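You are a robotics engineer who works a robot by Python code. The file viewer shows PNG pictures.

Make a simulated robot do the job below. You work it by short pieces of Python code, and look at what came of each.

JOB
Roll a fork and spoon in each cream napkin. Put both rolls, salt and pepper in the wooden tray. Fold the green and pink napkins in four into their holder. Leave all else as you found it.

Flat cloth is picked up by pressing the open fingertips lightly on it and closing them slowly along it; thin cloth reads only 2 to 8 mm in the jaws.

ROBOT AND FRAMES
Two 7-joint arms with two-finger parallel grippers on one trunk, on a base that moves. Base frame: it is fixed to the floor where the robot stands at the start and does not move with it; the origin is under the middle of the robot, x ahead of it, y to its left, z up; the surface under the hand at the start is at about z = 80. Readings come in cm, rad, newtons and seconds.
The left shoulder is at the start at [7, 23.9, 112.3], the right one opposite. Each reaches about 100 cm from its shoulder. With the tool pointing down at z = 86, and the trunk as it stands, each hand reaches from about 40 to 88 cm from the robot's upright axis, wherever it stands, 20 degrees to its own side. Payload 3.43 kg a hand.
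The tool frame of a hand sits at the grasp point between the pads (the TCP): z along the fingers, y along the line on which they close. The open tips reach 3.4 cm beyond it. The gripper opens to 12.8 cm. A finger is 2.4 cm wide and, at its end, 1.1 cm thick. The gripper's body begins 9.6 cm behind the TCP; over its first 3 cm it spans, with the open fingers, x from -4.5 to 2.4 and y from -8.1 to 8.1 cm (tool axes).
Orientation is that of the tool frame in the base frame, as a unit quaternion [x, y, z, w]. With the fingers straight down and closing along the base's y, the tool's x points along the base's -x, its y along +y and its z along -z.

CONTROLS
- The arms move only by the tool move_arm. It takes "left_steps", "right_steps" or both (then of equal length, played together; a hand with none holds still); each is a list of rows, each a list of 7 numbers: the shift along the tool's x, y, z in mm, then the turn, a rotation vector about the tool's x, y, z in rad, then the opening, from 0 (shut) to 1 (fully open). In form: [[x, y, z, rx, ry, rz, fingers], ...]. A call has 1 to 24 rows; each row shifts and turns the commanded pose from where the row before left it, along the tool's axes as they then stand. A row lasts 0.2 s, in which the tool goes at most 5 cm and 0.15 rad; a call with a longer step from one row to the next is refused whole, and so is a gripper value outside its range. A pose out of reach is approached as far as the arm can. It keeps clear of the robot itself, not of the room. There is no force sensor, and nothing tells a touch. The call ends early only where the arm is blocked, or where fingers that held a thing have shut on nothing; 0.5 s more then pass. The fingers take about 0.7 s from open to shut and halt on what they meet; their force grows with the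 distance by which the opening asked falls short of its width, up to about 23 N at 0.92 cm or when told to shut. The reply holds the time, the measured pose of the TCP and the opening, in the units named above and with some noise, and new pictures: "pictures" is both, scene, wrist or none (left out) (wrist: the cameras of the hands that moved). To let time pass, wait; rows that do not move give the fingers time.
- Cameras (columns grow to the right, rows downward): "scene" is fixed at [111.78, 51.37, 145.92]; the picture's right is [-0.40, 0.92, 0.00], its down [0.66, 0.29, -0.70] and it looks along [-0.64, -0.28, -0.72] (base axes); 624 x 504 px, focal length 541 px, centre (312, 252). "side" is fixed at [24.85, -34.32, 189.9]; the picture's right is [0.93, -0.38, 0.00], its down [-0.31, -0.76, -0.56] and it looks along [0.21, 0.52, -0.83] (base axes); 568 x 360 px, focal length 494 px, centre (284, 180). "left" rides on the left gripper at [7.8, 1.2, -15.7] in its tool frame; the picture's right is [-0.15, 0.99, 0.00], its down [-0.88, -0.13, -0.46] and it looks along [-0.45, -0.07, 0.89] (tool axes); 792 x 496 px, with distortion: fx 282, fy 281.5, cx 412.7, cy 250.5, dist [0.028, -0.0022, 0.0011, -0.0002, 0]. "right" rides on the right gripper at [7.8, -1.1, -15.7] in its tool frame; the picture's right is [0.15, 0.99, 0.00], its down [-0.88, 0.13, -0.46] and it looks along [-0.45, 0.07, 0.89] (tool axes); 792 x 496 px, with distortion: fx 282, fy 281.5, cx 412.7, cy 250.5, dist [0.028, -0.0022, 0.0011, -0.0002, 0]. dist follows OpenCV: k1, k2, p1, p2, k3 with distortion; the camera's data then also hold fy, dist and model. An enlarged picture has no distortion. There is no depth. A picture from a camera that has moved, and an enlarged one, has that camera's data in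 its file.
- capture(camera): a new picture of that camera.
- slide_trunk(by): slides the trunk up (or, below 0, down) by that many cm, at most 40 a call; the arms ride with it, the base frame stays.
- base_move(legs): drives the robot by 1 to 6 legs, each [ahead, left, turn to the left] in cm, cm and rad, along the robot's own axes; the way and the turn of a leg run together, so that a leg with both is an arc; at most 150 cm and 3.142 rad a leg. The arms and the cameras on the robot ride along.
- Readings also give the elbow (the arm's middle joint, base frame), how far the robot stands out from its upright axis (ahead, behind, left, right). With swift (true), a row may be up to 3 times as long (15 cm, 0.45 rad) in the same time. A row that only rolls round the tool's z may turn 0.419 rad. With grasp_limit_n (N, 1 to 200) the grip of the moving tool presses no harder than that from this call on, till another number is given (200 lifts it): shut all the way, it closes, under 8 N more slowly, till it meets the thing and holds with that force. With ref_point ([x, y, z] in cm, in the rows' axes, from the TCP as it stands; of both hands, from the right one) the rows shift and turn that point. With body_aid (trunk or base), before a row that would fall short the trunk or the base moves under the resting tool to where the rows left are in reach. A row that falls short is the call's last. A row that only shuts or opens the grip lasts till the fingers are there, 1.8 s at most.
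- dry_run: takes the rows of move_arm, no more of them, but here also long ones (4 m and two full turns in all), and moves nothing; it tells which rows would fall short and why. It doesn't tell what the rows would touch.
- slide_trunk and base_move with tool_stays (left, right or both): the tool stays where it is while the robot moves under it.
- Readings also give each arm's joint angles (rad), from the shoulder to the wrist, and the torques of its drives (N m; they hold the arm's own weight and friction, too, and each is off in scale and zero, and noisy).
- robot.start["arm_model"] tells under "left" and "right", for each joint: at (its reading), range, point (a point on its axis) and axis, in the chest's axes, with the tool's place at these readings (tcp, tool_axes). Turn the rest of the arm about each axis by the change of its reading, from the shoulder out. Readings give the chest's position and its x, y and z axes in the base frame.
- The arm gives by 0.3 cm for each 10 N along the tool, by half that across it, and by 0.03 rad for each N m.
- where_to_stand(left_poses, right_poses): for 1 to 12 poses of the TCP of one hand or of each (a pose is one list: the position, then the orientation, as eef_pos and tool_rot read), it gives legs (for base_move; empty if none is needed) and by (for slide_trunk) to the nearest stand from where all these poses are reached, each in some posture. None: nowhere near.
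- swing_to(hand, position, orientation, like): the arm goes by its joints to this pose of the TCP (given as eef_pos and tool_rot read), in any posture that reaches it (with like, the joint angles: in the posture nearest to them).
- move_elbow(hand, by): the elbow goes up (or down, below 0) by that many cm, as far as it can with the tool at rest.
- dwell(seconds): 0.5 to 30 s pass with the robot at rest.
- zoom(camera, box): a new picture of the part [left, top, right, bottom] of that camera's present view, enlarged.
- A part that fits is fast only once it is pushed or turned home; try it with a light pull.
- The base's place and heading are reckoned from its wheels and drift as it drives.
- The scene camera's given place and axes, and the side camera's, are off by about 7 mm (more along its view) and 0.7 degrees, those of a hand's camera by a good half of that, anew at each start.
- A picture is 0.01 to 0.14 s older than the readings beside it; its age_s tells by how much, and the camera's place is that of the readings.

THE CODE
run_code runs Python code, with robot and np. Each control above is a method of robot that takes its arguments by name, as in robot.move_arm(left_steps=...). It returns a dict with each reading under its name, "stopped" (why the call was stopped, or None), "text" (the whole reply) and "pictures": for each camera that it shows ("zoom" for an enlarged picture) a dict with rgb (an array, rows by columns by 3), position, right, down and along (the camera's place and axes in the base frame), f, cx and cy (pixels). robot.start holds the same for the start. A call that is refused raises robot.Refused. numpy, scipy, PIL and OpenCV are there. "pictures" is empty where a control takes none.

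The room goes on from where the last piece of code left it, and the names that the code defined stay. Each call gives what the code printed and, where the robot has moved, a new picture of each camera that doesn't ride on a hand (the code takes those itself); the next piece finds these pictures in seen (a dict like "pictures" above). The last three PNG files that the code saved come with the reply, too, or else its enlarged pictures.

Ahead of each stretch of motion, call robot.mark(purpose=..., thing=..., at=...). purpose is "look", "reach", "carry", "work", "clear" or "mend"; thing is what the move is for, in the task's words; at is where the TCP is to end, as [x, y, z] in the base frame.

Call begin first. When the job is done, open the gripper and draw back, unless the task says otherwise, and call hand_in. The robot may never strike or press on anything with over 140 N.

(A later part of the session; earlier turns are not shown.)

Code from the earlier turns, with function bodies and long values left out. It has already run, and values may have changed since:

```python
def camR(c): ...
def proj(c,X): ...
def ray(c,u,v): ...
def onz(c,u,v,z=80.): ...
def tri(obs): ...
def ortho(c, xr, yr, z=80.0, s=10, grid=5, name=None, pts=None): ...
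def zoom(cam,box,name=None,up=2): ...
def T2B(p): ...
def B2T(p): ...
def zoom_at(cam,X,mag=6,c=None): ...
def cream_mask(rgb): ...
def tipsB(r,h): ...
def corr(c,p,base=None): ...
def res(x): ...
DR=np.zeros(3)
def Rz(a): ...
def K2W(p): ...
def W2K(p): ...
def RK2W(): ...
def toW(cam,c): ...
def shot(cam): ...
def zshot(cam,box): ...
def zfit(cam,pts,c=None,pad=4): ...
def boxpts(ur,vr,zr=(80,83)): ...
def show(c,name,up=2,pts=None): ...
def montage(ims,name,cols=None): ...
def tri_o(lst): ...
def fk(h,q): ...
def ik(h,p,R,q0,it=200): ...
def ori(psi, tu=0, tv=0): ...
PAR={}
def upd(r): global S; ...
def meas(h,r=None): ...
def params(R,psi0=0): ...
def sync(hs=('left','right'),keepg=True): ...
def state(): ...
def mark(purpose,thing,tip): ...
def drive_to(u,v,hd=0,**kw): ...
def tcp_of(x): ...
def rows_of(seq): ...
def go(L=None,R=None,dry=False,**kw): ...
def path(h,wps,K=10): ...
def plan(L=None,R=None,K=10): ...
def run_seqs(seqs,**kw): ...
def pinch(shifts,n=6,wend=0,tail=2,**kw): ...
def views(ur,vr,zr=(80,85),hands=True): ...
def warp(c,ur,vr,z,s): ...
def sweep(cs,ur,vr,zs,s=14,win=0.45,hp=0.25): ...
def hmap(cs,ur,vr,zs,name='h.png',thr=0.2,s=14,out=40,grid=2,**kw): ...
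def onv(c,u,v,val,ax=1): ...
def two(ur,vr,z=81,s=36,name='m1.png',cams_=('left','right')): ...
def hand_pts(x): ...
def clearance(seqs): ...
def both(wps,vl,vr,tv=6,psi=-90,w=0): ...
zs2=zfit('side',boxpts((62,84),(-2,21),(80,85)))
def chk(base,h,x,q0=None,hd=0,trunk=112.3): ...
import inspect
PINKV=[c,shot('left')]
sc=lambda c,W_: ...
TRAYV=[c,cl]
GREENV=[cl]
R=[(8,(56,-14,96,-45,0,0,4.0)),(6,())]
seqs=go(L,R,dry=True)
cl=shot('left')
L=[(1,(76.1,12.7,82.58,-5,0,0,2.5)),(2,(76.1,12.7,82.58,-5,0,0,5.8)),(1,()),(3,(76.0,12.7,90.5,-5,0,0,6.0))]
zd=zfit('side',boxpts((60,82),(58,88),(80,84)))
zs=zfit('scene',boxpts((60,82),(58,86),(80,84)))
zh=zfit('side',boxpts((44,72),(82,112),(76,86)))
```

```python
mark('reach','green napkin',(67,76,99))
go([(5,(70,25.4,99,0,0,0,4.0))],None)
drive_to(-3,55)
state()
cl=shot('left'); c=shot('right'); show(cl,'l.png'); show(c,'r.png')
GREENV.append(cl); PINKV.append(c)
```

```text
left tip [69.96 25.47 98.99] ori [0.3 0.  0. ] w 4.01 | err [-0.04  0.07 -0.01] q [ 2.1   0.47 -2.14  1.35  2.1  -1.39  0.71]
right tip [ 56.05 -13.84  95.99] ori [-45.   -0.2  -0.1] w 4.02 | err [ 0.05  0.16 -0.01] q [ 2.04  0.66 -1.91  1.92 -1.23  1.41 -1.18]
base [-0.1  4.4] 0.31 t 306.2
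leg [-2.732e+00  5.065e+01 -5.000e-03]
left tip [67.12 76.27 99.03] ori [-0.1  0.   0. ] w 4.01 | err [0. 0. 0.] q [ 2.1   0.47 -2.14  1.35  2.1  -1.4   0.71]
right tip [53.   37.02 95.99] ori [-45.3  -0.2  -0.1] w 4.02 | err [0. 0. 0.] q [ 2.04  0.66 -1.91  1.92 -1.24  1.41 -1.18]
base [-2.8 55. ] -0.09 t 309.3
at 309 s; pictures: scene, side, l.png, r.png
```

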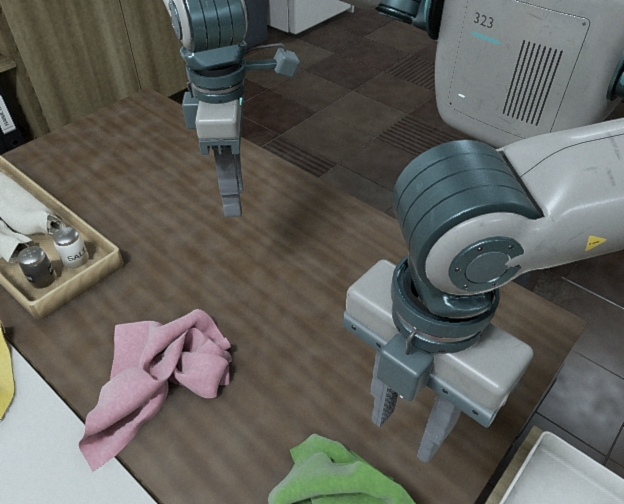

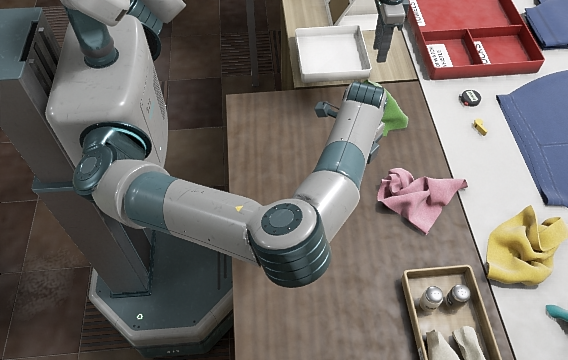

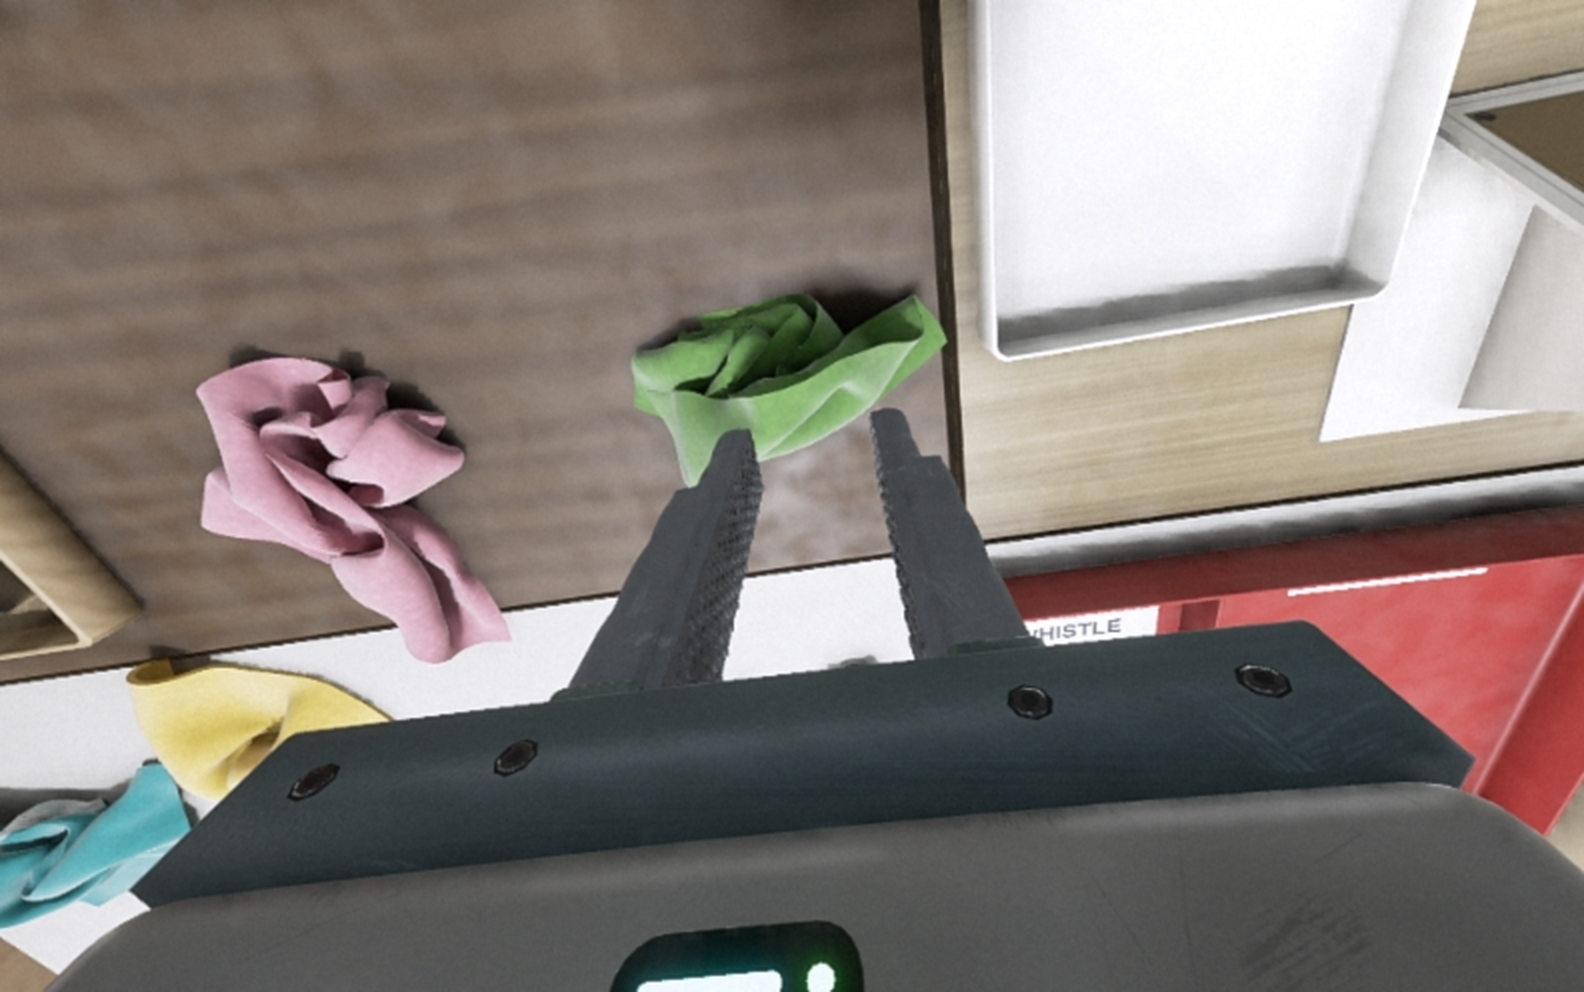

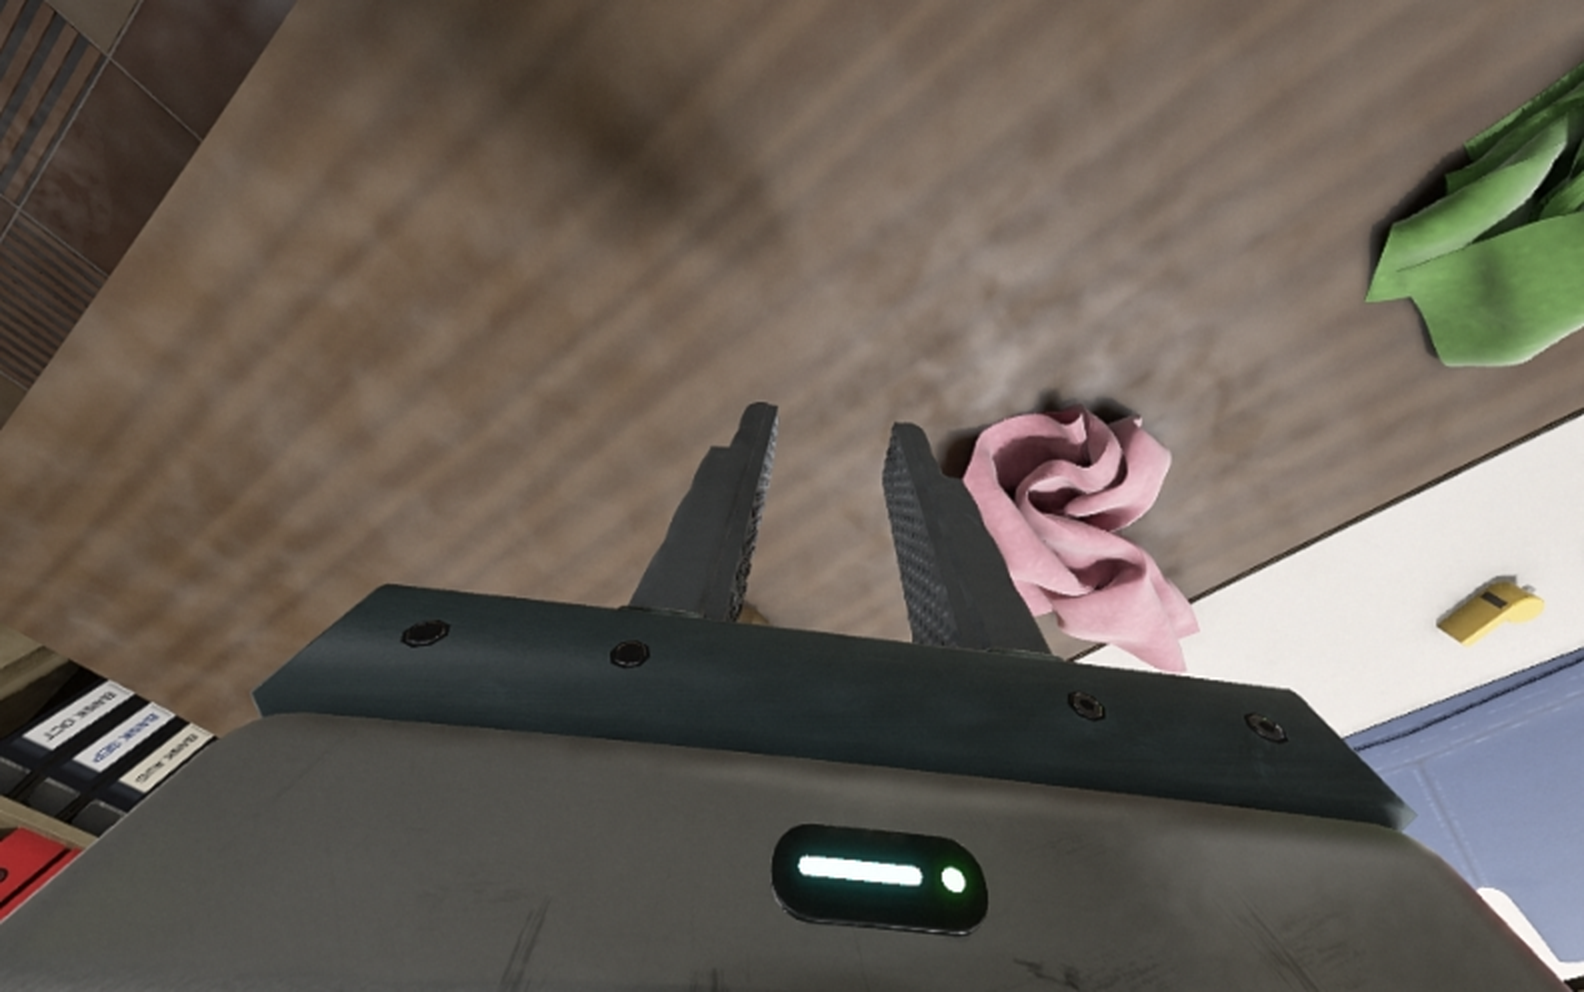

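```python
zsP=PINKV[4]; zsG=GREENV[2]
print([ (p['rgb'].shape, np.round(p['position'],0)) for p in PINKV])
print('P1',onz(zsP,190,438,80.2),onz(cl,511/2,640/2,80.2),onz(c,1199/2,629/2,80.2))
print('G1',onz(zsG,190,399,80.2),onz(cl,634/2,406/2,80.2),onz(c,1365/2,301/2,80.2))
zl=zfit('left',boxpts((63,80),(60,85),(80,84))); show(zl,'z1.png')
zr=zfit('right',boxpts((63,80),(60,76),(80,84))); show(zr,'z2.png')
```

```text
[((496, 792, 3), array([ 52.,  31., 112.])), ((496, 792, 3), array([ 55.,  56., 110.])), ((496, 792, 3), array([ 67.,  43., 113.])), ((498, 792, 3), array([ 67.,  43., 113.])), ((504, 624, 3), array([ 91.,  83., 147.])), ((360, 568, 3), array([ 34., -26., 190.])), ((496, 792, 3), array([ 47.,  41., 115.]))]
P1 [88.39903131 45.3519354  80.2       ] [87.58288806 47.05292463 80.2       ] [87.13237151 46.70517239 80.2       ]
G1 [70.27596501 61.71147222 80.2       ] [69.53638019 63.1762865  80.2       ] [69.25337488 62.81316488 80.2       ]
at 309 s; pictures: z1.png, z2.png
```

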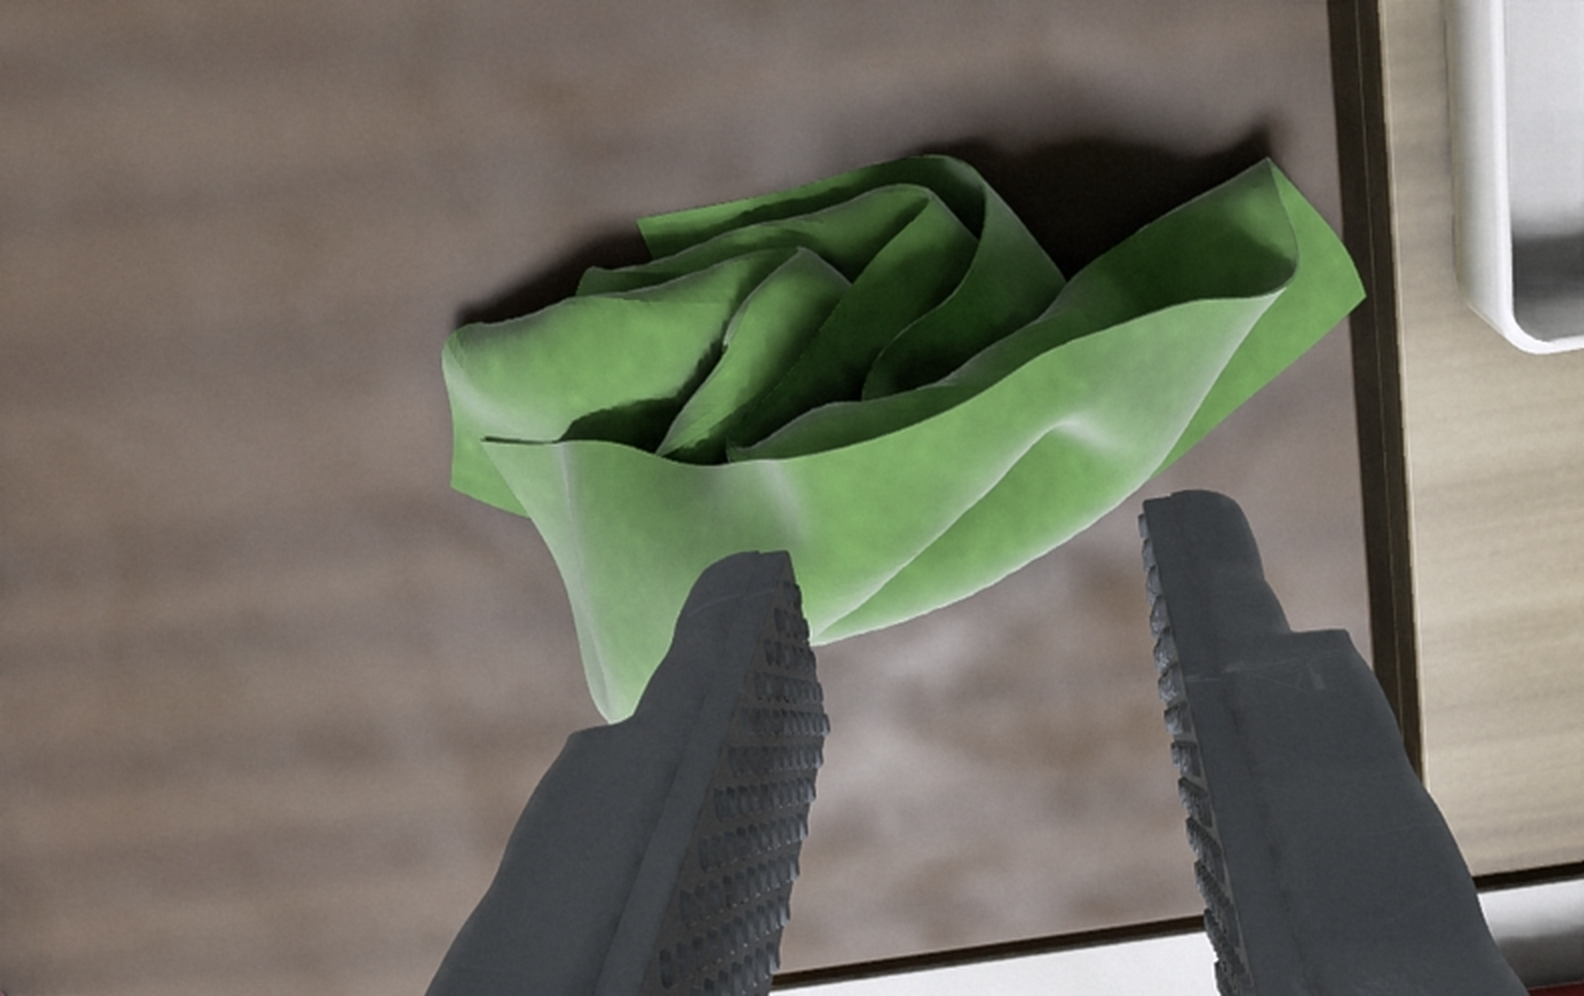

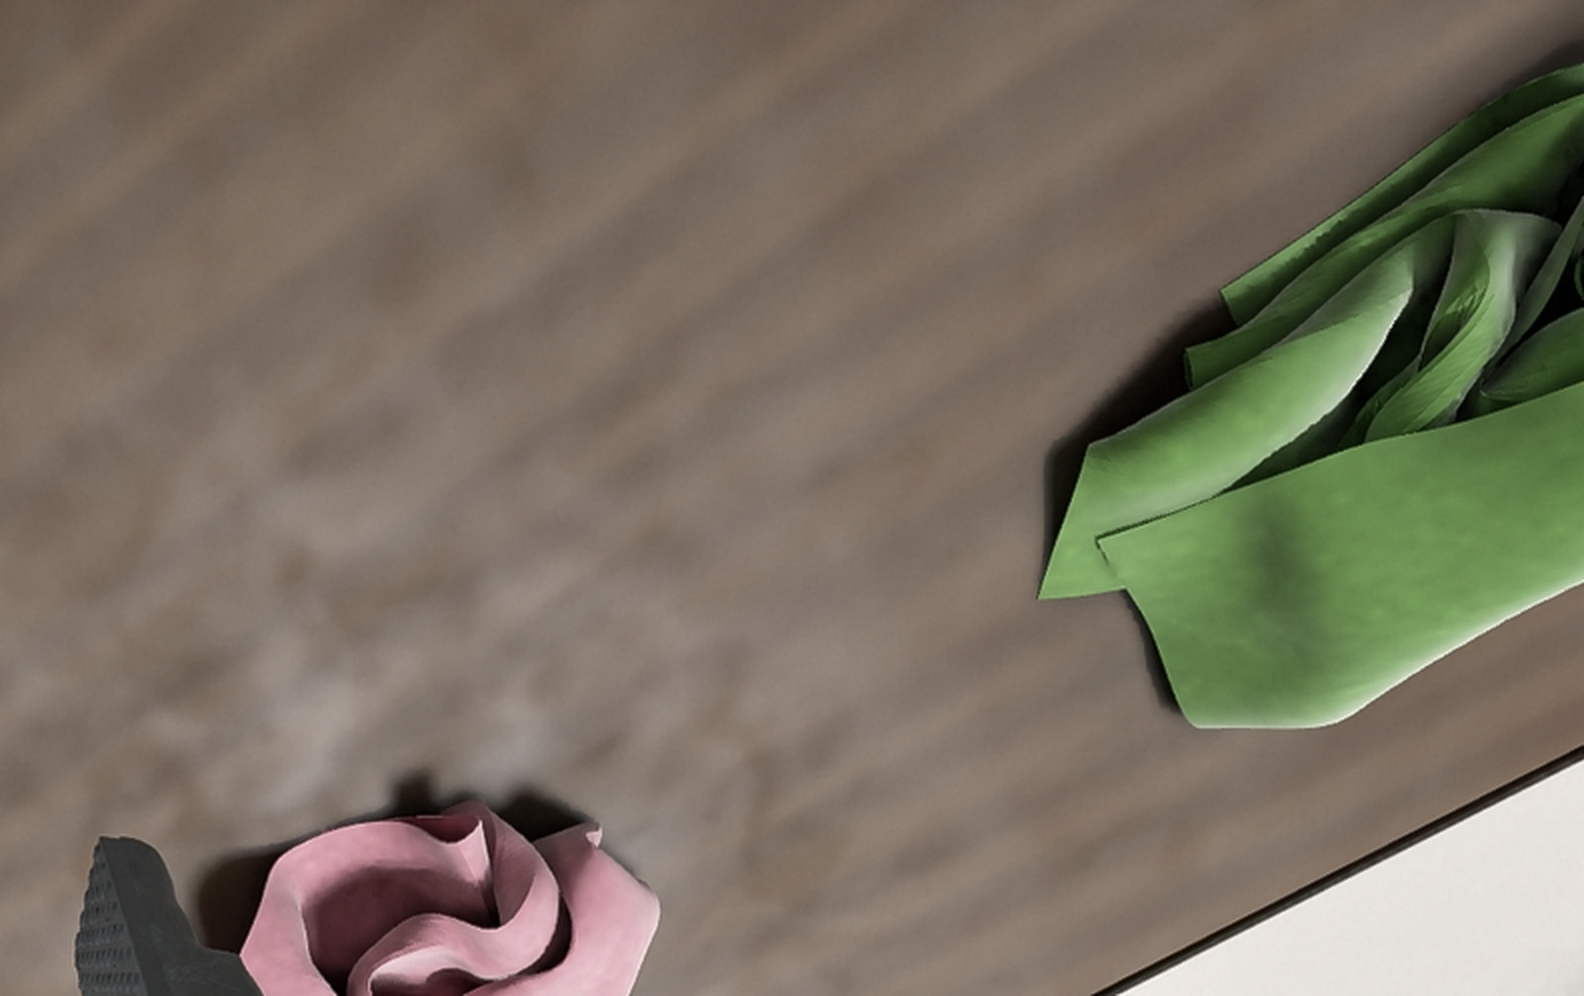

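```python
DR[0]+=0.85; DR[1]-=1.4; sync(); PAR['left'][6]=4; PAR['right'][6]=4
zl=zfit('left',boxpts((63,80),(60,85),(80,84))); show(zl,'z1.png')
zr=zfit('right',boxpts((63,80),(60,76),(80,84))); show(zr,'z2.png')
zl2=zfit('left',boxpts((64,73),(76,84),(80,84))); show(zl2,'z3.png')
```

```text
at 309 s; pictures: z1.png, z2.png, z3.png
```

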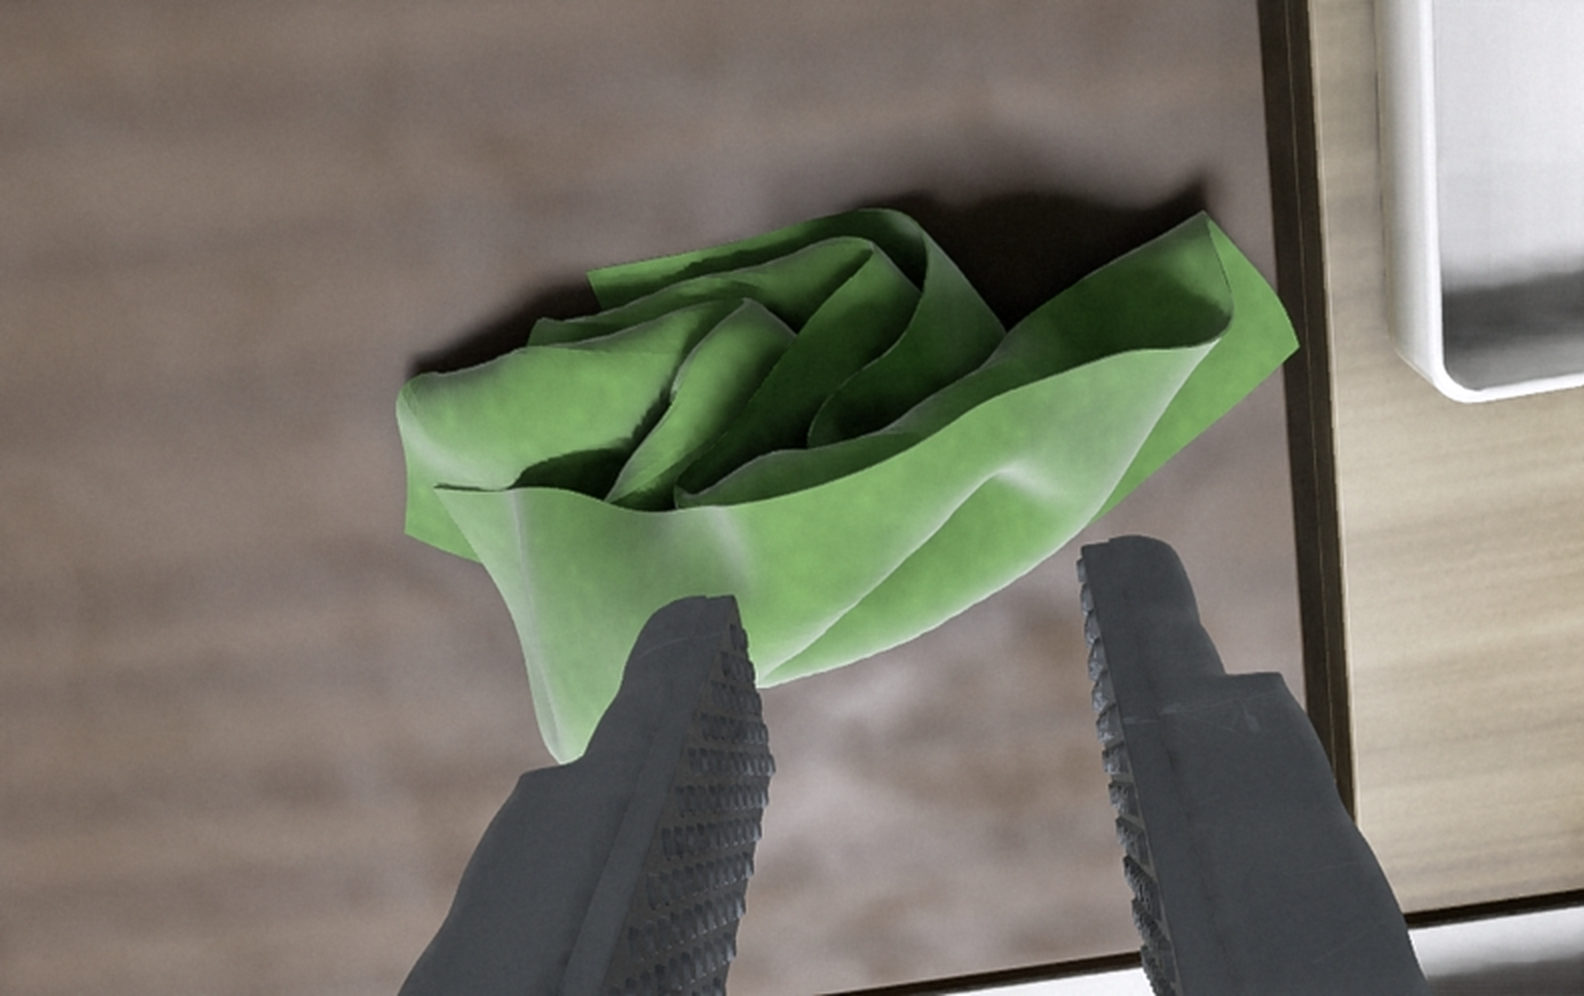

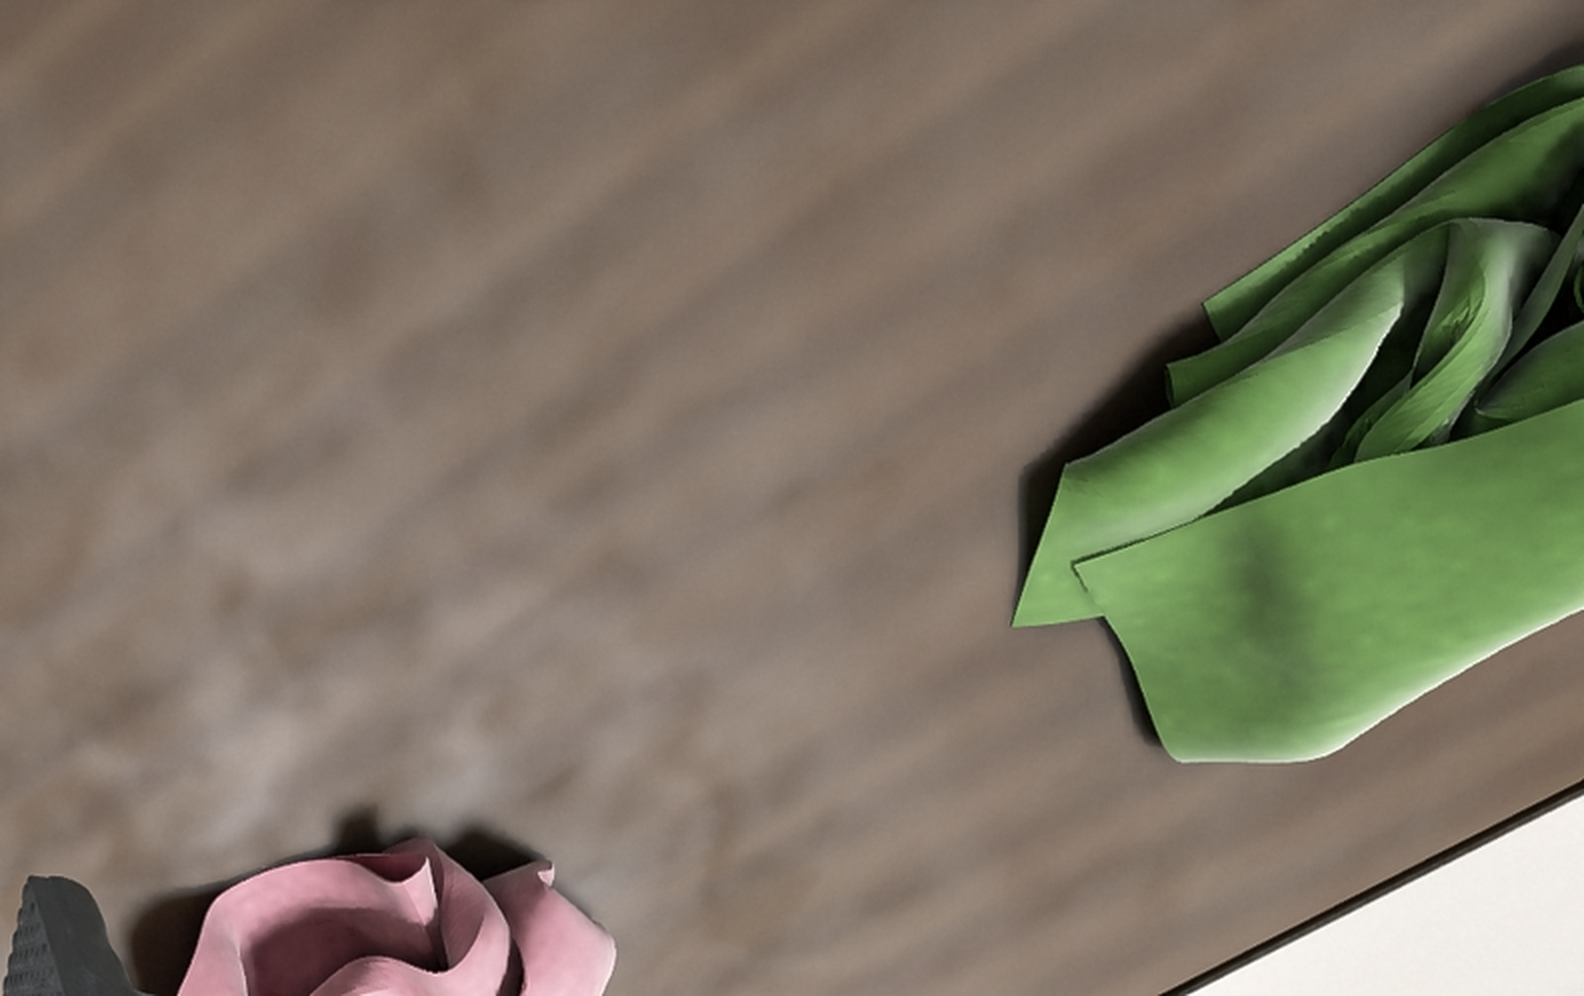

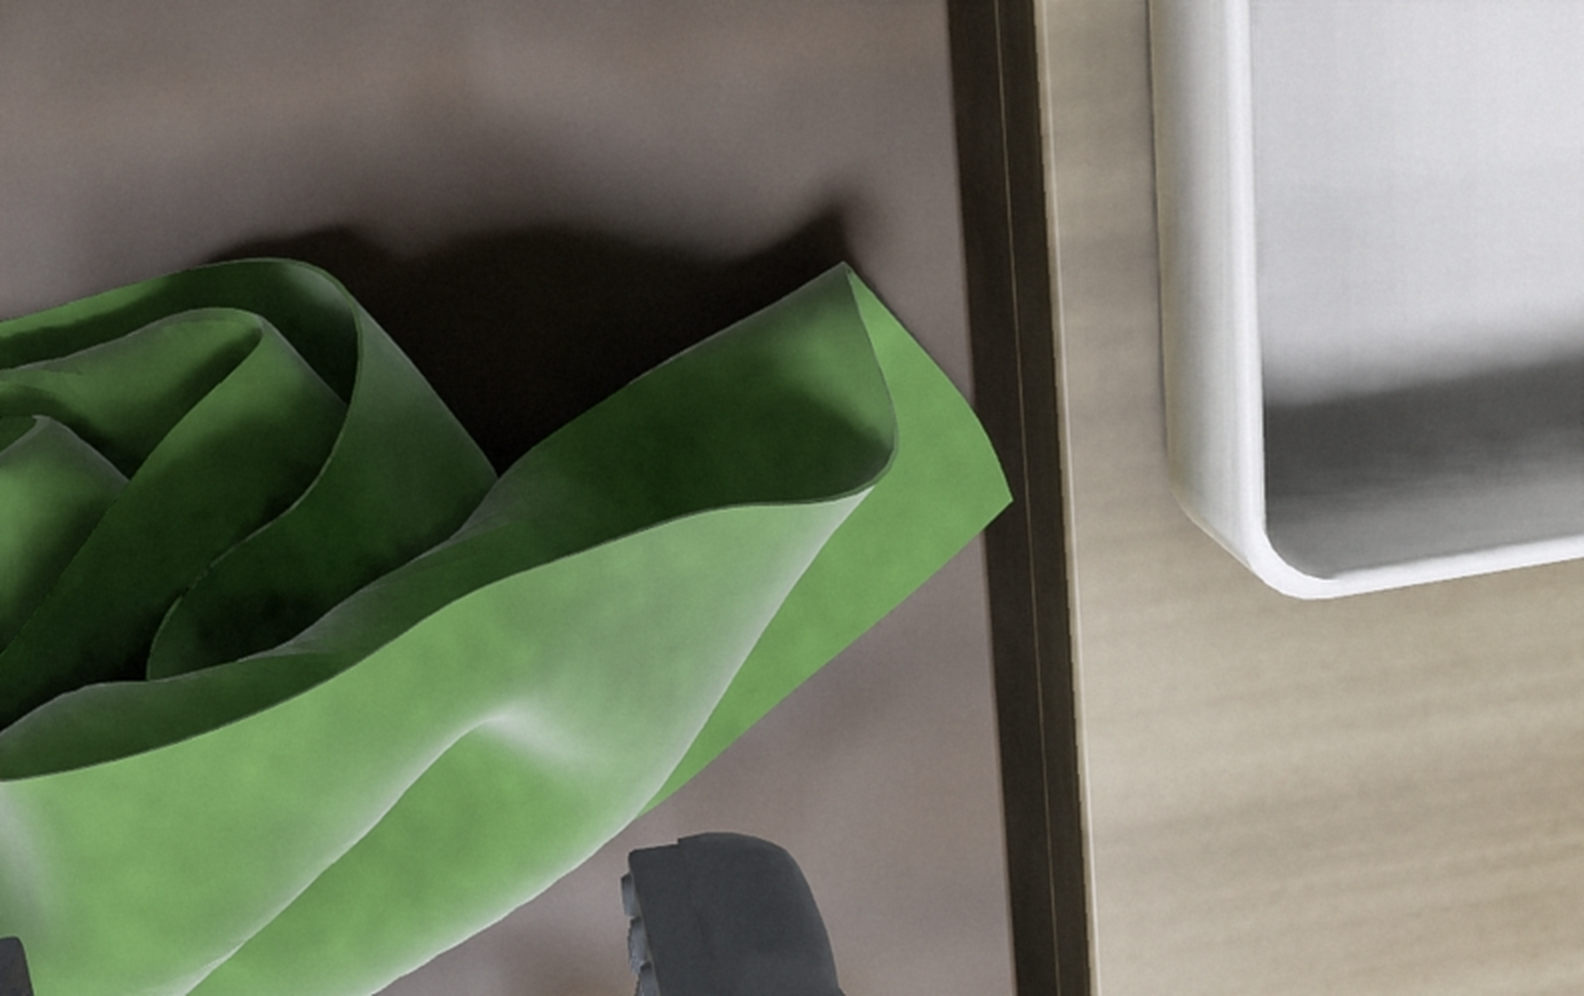

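```python
def T(*a):
    p,e=tri([(c_,x/2,y/2) for c_,x,y in a]); return np.round(p,2),e
print('G1',T((zl,405,534),(zr,1012,627),(zsG,380,798)))
print('G2',T((zl,435,486),(zr,1073,563),(zsG,428,790)))
print('G4',T((zl,586,271),(zr,1202,304),(zsG,612,800)))
print('G1 fold',T((zl,405,385),(zr,1066,465),(zsG,477,738)))
print('pleat',T((zl,540,320),(zr,1167,365)))
zdG=GREENV[1]
print('cone tip',T((zl2,845,263),(zdG,379,222)))
print('cone top',T((zl2,880,485),(zdG,438,175)))
print('G3',onz(zl2,1012/2,499/2,80.2))
print('far fold',T((zl,560,760),(zr,1178,760),(zsG,300,980)))
print('top edge mid',T((zl,515,488),(zsG,495,810)))
ortho(zl,(60,82),(58,86),z=81,s=40,grid=2,name='o1.png')
ortho(GREENV[0],(60,82),(58,86),z=81,s=40,grid=2,name='o2.png')
```

```text
G1 (array([70.36, 61.64, 79.98]), array([0.16, 0.09, 0.15]))
G2 (array([69.24, 62.9 , 80.6 ]), array([0.13, 0.06, 0.09]))
G4 (array([65.22, 67.42, 79.83]), array([0.09, 0.05, 0.09]))
G1 fold (array([66.76, 63.07, 80.8 ]), array([0.2 , 0.28, 0.13]))
pleat (array([66.09, 66.23, 80.02]), array([0.08, 0.08]))
cone tip (array([65.82, 80.91, 81.48]), array([0.05, 0.05]))
cone top (array([67.91, 80.77, 84.12]), array([0.04, 0.04]))
G3 [69.23320619 82.96174659 80.2       ]
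far fold (array([76.44, 63.97, 80.7 ]), array([0.14, 0.1 , 0.13]))
top edge mid (array([69.06, 65.6 , 83.07]), array([0.03, 0.03]))
at 309 s; pictures: o1.png, o2.png
```

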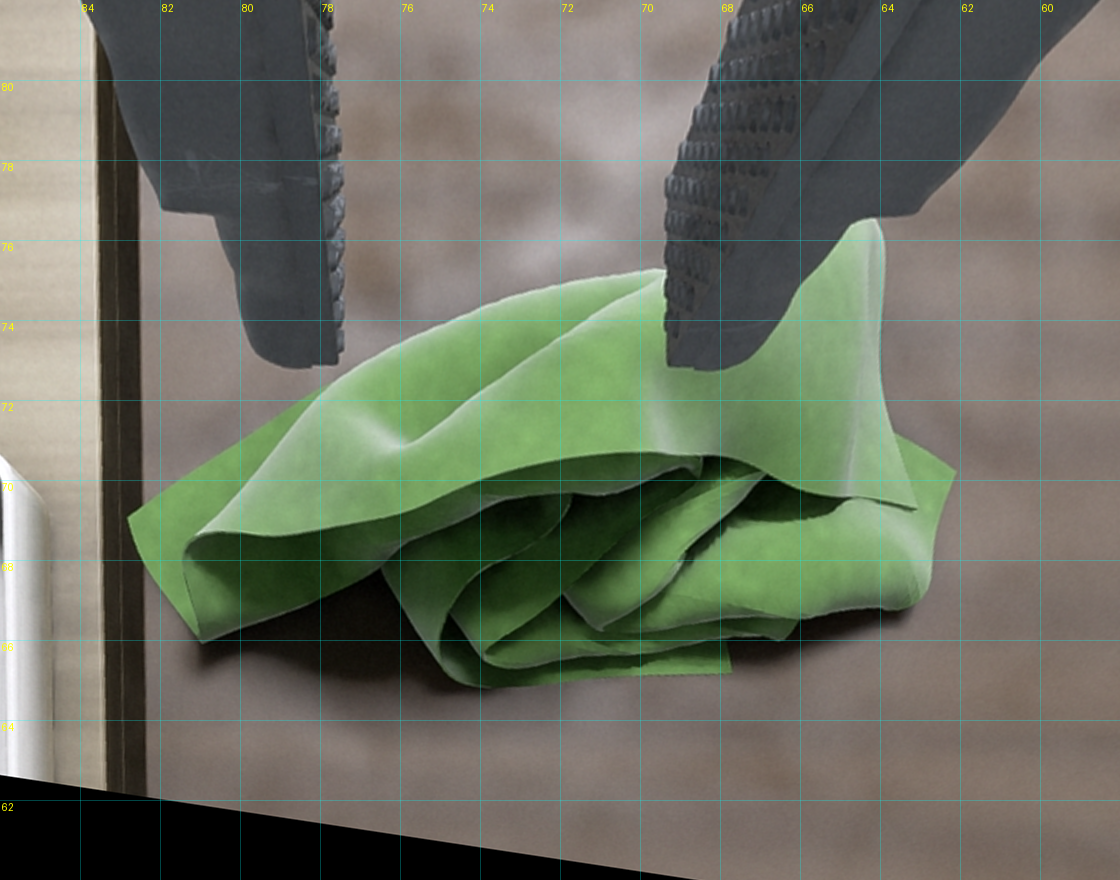

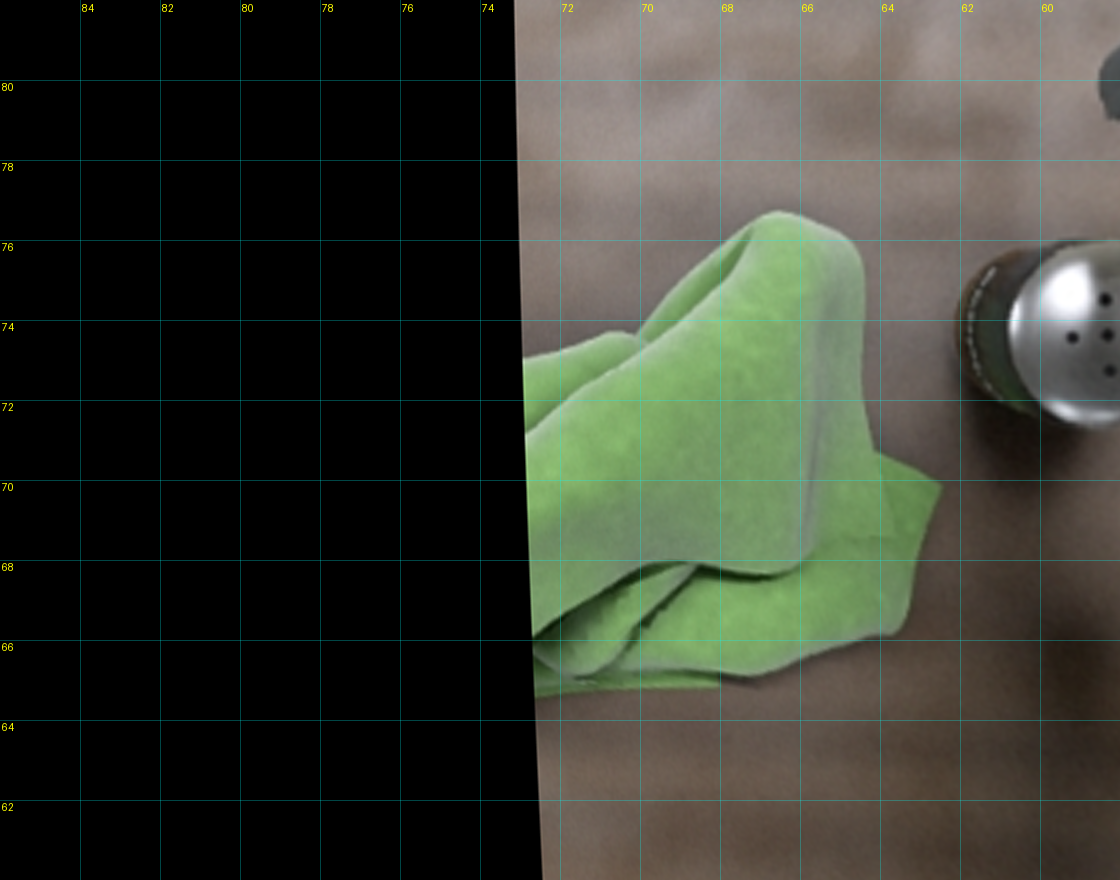

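```python
def proj(c,P):
    # pixel of W point in a (zoomed, undistorted) picture, shown at 2x
    d=np.asarray(P,float)-c['position']
    x=d@c['right']; y=d@c['down']; z=d@c['along']
    return np.array([c['cx']+c['f']*x/z, c['cy']+c.get('fy',c['f'])*y/z])*2
def curve3(ca,pts,cb,poly,zr_=(79.8,87)):
    poly=np.array(poly,float); out=[]
    for p in pts:
        best=None
        for z in np.arange(zr_[0],zr_[1],0.05):
            P=onz(ca,p[0]/2,p[1]/2,z); q=proj(cb,P)
            dm=1e9
            for a,b in zip(poly[:-1],poly[1:]):
                t=np.clip((q-a)@(b-a)/((b-a)@(b-a)),0,1); dm=min(dm,np.linalg.norm(q-a-t*(b-a)))
            if best is None or dm<best[0]: best=(dm,P)
        print(p,np.round(best[1],2),round(best[0],1))
print(zl.keys())
print(proj(zr,(69.24,62.9,80.6)))
edgeS=[(428,790),(465,812),(495,808),(520,815),(550,850),(600,850),(645,843),(700,868),(780,920)]
curve3(zl,[(470,488),(515,488),(560,490),(610,503),(660,511),(750,503),(850,478)],zsG,edgeS)
print('--')
edgeR=[(1073,563),(1200,517),(1350,465),(1430,448),(1584,405)]
curve3(zl,[(470,488),(515,488),(560,490),(610,503),(660,511),(750,503),(850,478)],zr,edgeR)
zs2=zfit('scene',boxpts((66,76),(61,69),(80,84))); show(zs2,'z1.png')
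zl3=zfit('left',boxpts((66,76),(61,69),(80,84))); show(zl3,'z2.png')
zr3=zfit('right',boxpts((66,76),(61,69),(80,84))); show(zr3,'z3.png')
```

```text
dict_keys(['position', 'right', 'down', 'along', 'f', 'cx', 'cy', 'age_s', 'rgb', 'cam'])
[1075.83962795  563.73673943]
(470, 488) [69.3  64.07 81.5 ] 0.0
(515, 488) [69.07 65.55 83.05] 0.3
(560, 490) [69.02 66.77 84.  ] 0.4
(610, 503) [69.35 67.84 84.4 ] 0.3
(660, 511) [69.26 69.17 85.9 ] 0.0
(750, 503) [69.06 71.16 87.  ] 29.4
(850, 478) [68.87 73.14 87.  ] 38.4
--
(470, 488) [69.7  63.49 79.8 ] 0.1
(515, 488) [69.6  64.88 80.9 ] 0.0
(560, 490) [69.58 66.13 81.75] 0.0
(610, 503) [70.51 66.71 79.95] 0.0
(660, 511) [70.92 67.8  79.8 ] 0.9
(750, 503) [71.05 69.95 79.8 ] 18.0
(850, 478) [70.81 72.41 79.8 ] 64.0
Traceback (most recent call last):
  File "code100", line 24, in <module>
    zs2=zfit('scene',boxpts((66,76),(61,69),(80,84))); show(zs2,'z1.png')
  File "code9", line 18, in zfit
    l,t=np.maximum(uv.min(0)-pad,0); r,b=np.minimum(uv.max(0)+pad,[W,H])
    ^^^
ValueError: too many values to unpack (expected 2)
at 309 s; pictures: none, as the robot has not moved
```

```python
import dis, types
proj2=proj
users=[k for k,f in globals().items() if isinstance(f,types.FunctionType) and 'proj' in f.__code__.co_names]
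print(users)
print(cl.keys(), cl.get('dist'), cl.get('fy'))
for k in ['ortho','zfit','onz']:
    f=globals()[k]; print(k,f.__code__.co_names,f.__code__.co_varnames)
import linecache
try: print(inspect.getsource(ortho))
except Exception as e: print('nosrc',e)
import io,contextlib
for k in ['ortho','hmap']:
    s=io.StringIO(); dis.dis(globals()[k],file=s); t=s.getvalue().split('\n')
    for i,l in enumerate(t):
        if '(NULL + proj)' in l or '(proj' in l: print(k); print('\n'.join(t[i-2:i+32]))
```

```text
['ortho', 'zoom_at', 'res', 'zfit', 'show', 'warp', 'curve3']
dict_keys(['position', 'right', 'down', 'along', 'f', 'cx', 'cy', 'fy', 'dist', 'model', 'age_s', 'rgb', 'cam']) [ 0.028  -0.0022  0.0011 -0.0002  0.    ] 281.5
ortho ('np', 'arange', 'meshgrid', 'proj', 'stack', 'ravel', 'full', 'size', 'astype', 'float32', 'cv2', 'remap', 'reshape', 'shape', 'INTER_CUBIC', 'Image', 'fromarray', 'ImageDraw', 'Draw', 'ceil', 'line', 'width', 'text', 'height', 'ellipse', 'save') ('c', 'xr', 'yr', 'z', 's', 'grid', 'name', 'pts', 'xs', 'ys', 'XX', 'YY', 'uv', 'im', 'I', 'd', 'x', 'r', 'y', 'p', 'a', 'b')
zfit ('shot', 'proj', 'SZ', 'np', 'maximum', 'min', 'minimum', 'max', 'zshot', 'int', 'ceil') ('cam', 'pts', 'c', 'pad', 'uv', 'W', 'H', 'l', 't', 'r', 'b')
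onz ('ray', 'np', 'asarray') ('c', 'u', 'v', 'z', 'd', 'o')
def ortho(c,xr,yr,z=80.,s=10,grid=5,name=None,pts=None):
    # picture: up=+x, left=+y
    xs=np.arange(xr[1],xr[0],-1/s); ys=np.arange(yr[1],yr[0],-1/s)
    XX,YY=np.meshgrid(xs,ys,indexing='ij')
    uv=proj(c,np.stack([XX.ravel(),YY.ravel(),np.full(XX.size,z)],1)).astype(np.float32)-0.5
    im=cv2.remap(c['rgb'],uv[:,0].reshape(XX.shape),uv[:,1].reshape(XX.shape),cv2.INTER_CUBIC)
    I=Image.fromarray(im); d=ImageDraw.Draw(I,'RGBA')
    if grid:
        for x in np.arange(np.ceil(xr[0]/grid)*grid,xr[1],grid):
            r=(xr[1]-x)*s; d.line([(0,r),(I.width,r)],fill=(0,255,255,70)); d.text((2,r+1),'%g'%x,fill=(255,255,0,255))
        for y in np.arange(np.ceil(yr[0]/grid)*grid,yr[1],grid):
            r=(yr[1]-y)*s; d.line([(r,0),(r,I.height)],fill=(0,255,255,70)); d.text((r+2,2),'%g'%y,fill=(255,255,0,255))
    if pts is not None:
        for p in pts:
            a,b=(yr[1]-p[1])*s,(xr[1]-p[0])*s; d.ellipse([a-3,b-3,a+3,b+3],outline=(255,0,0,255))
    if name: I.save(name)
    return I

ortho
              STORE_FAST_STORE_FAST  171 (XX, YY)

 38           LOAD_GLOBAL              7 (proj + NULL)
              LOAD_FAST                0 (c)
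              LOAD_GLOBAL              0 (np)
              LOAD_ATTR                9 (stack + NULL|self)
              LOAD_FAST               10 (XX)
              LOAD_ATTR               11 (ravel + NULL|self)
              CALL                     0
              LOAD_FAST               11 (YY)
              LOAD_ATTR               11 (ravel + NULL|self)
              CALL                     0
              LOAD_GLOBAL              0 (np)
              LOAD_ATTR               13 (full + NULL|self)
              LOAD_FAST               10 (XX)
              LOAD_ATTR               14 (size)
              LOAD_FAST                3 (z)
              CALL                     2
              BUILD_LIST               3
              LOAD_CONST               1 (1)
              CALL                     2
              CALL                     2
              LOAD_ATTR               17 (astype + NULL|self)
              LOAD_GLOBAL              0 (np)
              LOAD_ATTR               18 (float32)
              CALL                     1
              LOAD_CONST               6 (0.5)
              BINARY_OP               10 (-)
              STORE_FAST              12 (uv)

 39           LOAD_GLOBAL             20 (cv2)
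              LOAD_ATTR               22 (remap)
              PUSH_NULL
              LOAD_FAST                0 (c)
at 309 s; pictures: none, as the robot has not moved
```

```python
import re
src=''.join(linecache.getlines('code3')); exec(re.search(r'^def proj\(.*?(?=^\S)',src+'\nX',re.S|re.M).group(0),globals())
def curve3(ca,pts,cb,poly,zr_=(79.8,88),ka=2,kb=2):
    poly=np.array(poly,float); out=[]
    for p in pts:
        best=None
        for z in np.arange(zr_[0],zr_[1],0.05):
            P=onz(ca,p[0]/ka,p[1]/ka,z); q=proj(cb,P)[0]*kb
            dm=1e9
            for a,b in zip(poly[:-1],poly[1:]):
                t=np.clip((q-a)@(b-a)/((b-a)@(b-a)),0,1); dm=min(dm,np.linalg.norm(q-a-t*(b-a)))
            if best is None or dm<best[0]: best=(dm,P)
        print(p,np.round(best[1],2),round(best[0],1)); out.append(best[1])
    return out
E=np.array([[69.24,62.9,80.6],[69.3,64.07,81.5],[69.07,65.55,83.05],[69.02,66.77,84.],[69.35,67.84,84.4],[69.26,69.17,85.9]])
zs2=zfit('scene',boxpts((66,76),(61,70),(80,85))); show(zs2,'z1.png',pts=E)
zr3=zfit('right',boxpts((66,76),(61,70),(80,85))); show(zr3,'z3.png',pts=E)
show(GREENV[0],'z2.png',pts=E+[-0.5,0.7,0])
```

```text
at 309 s; pictures: z1.png, z3.png, z2.png
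```

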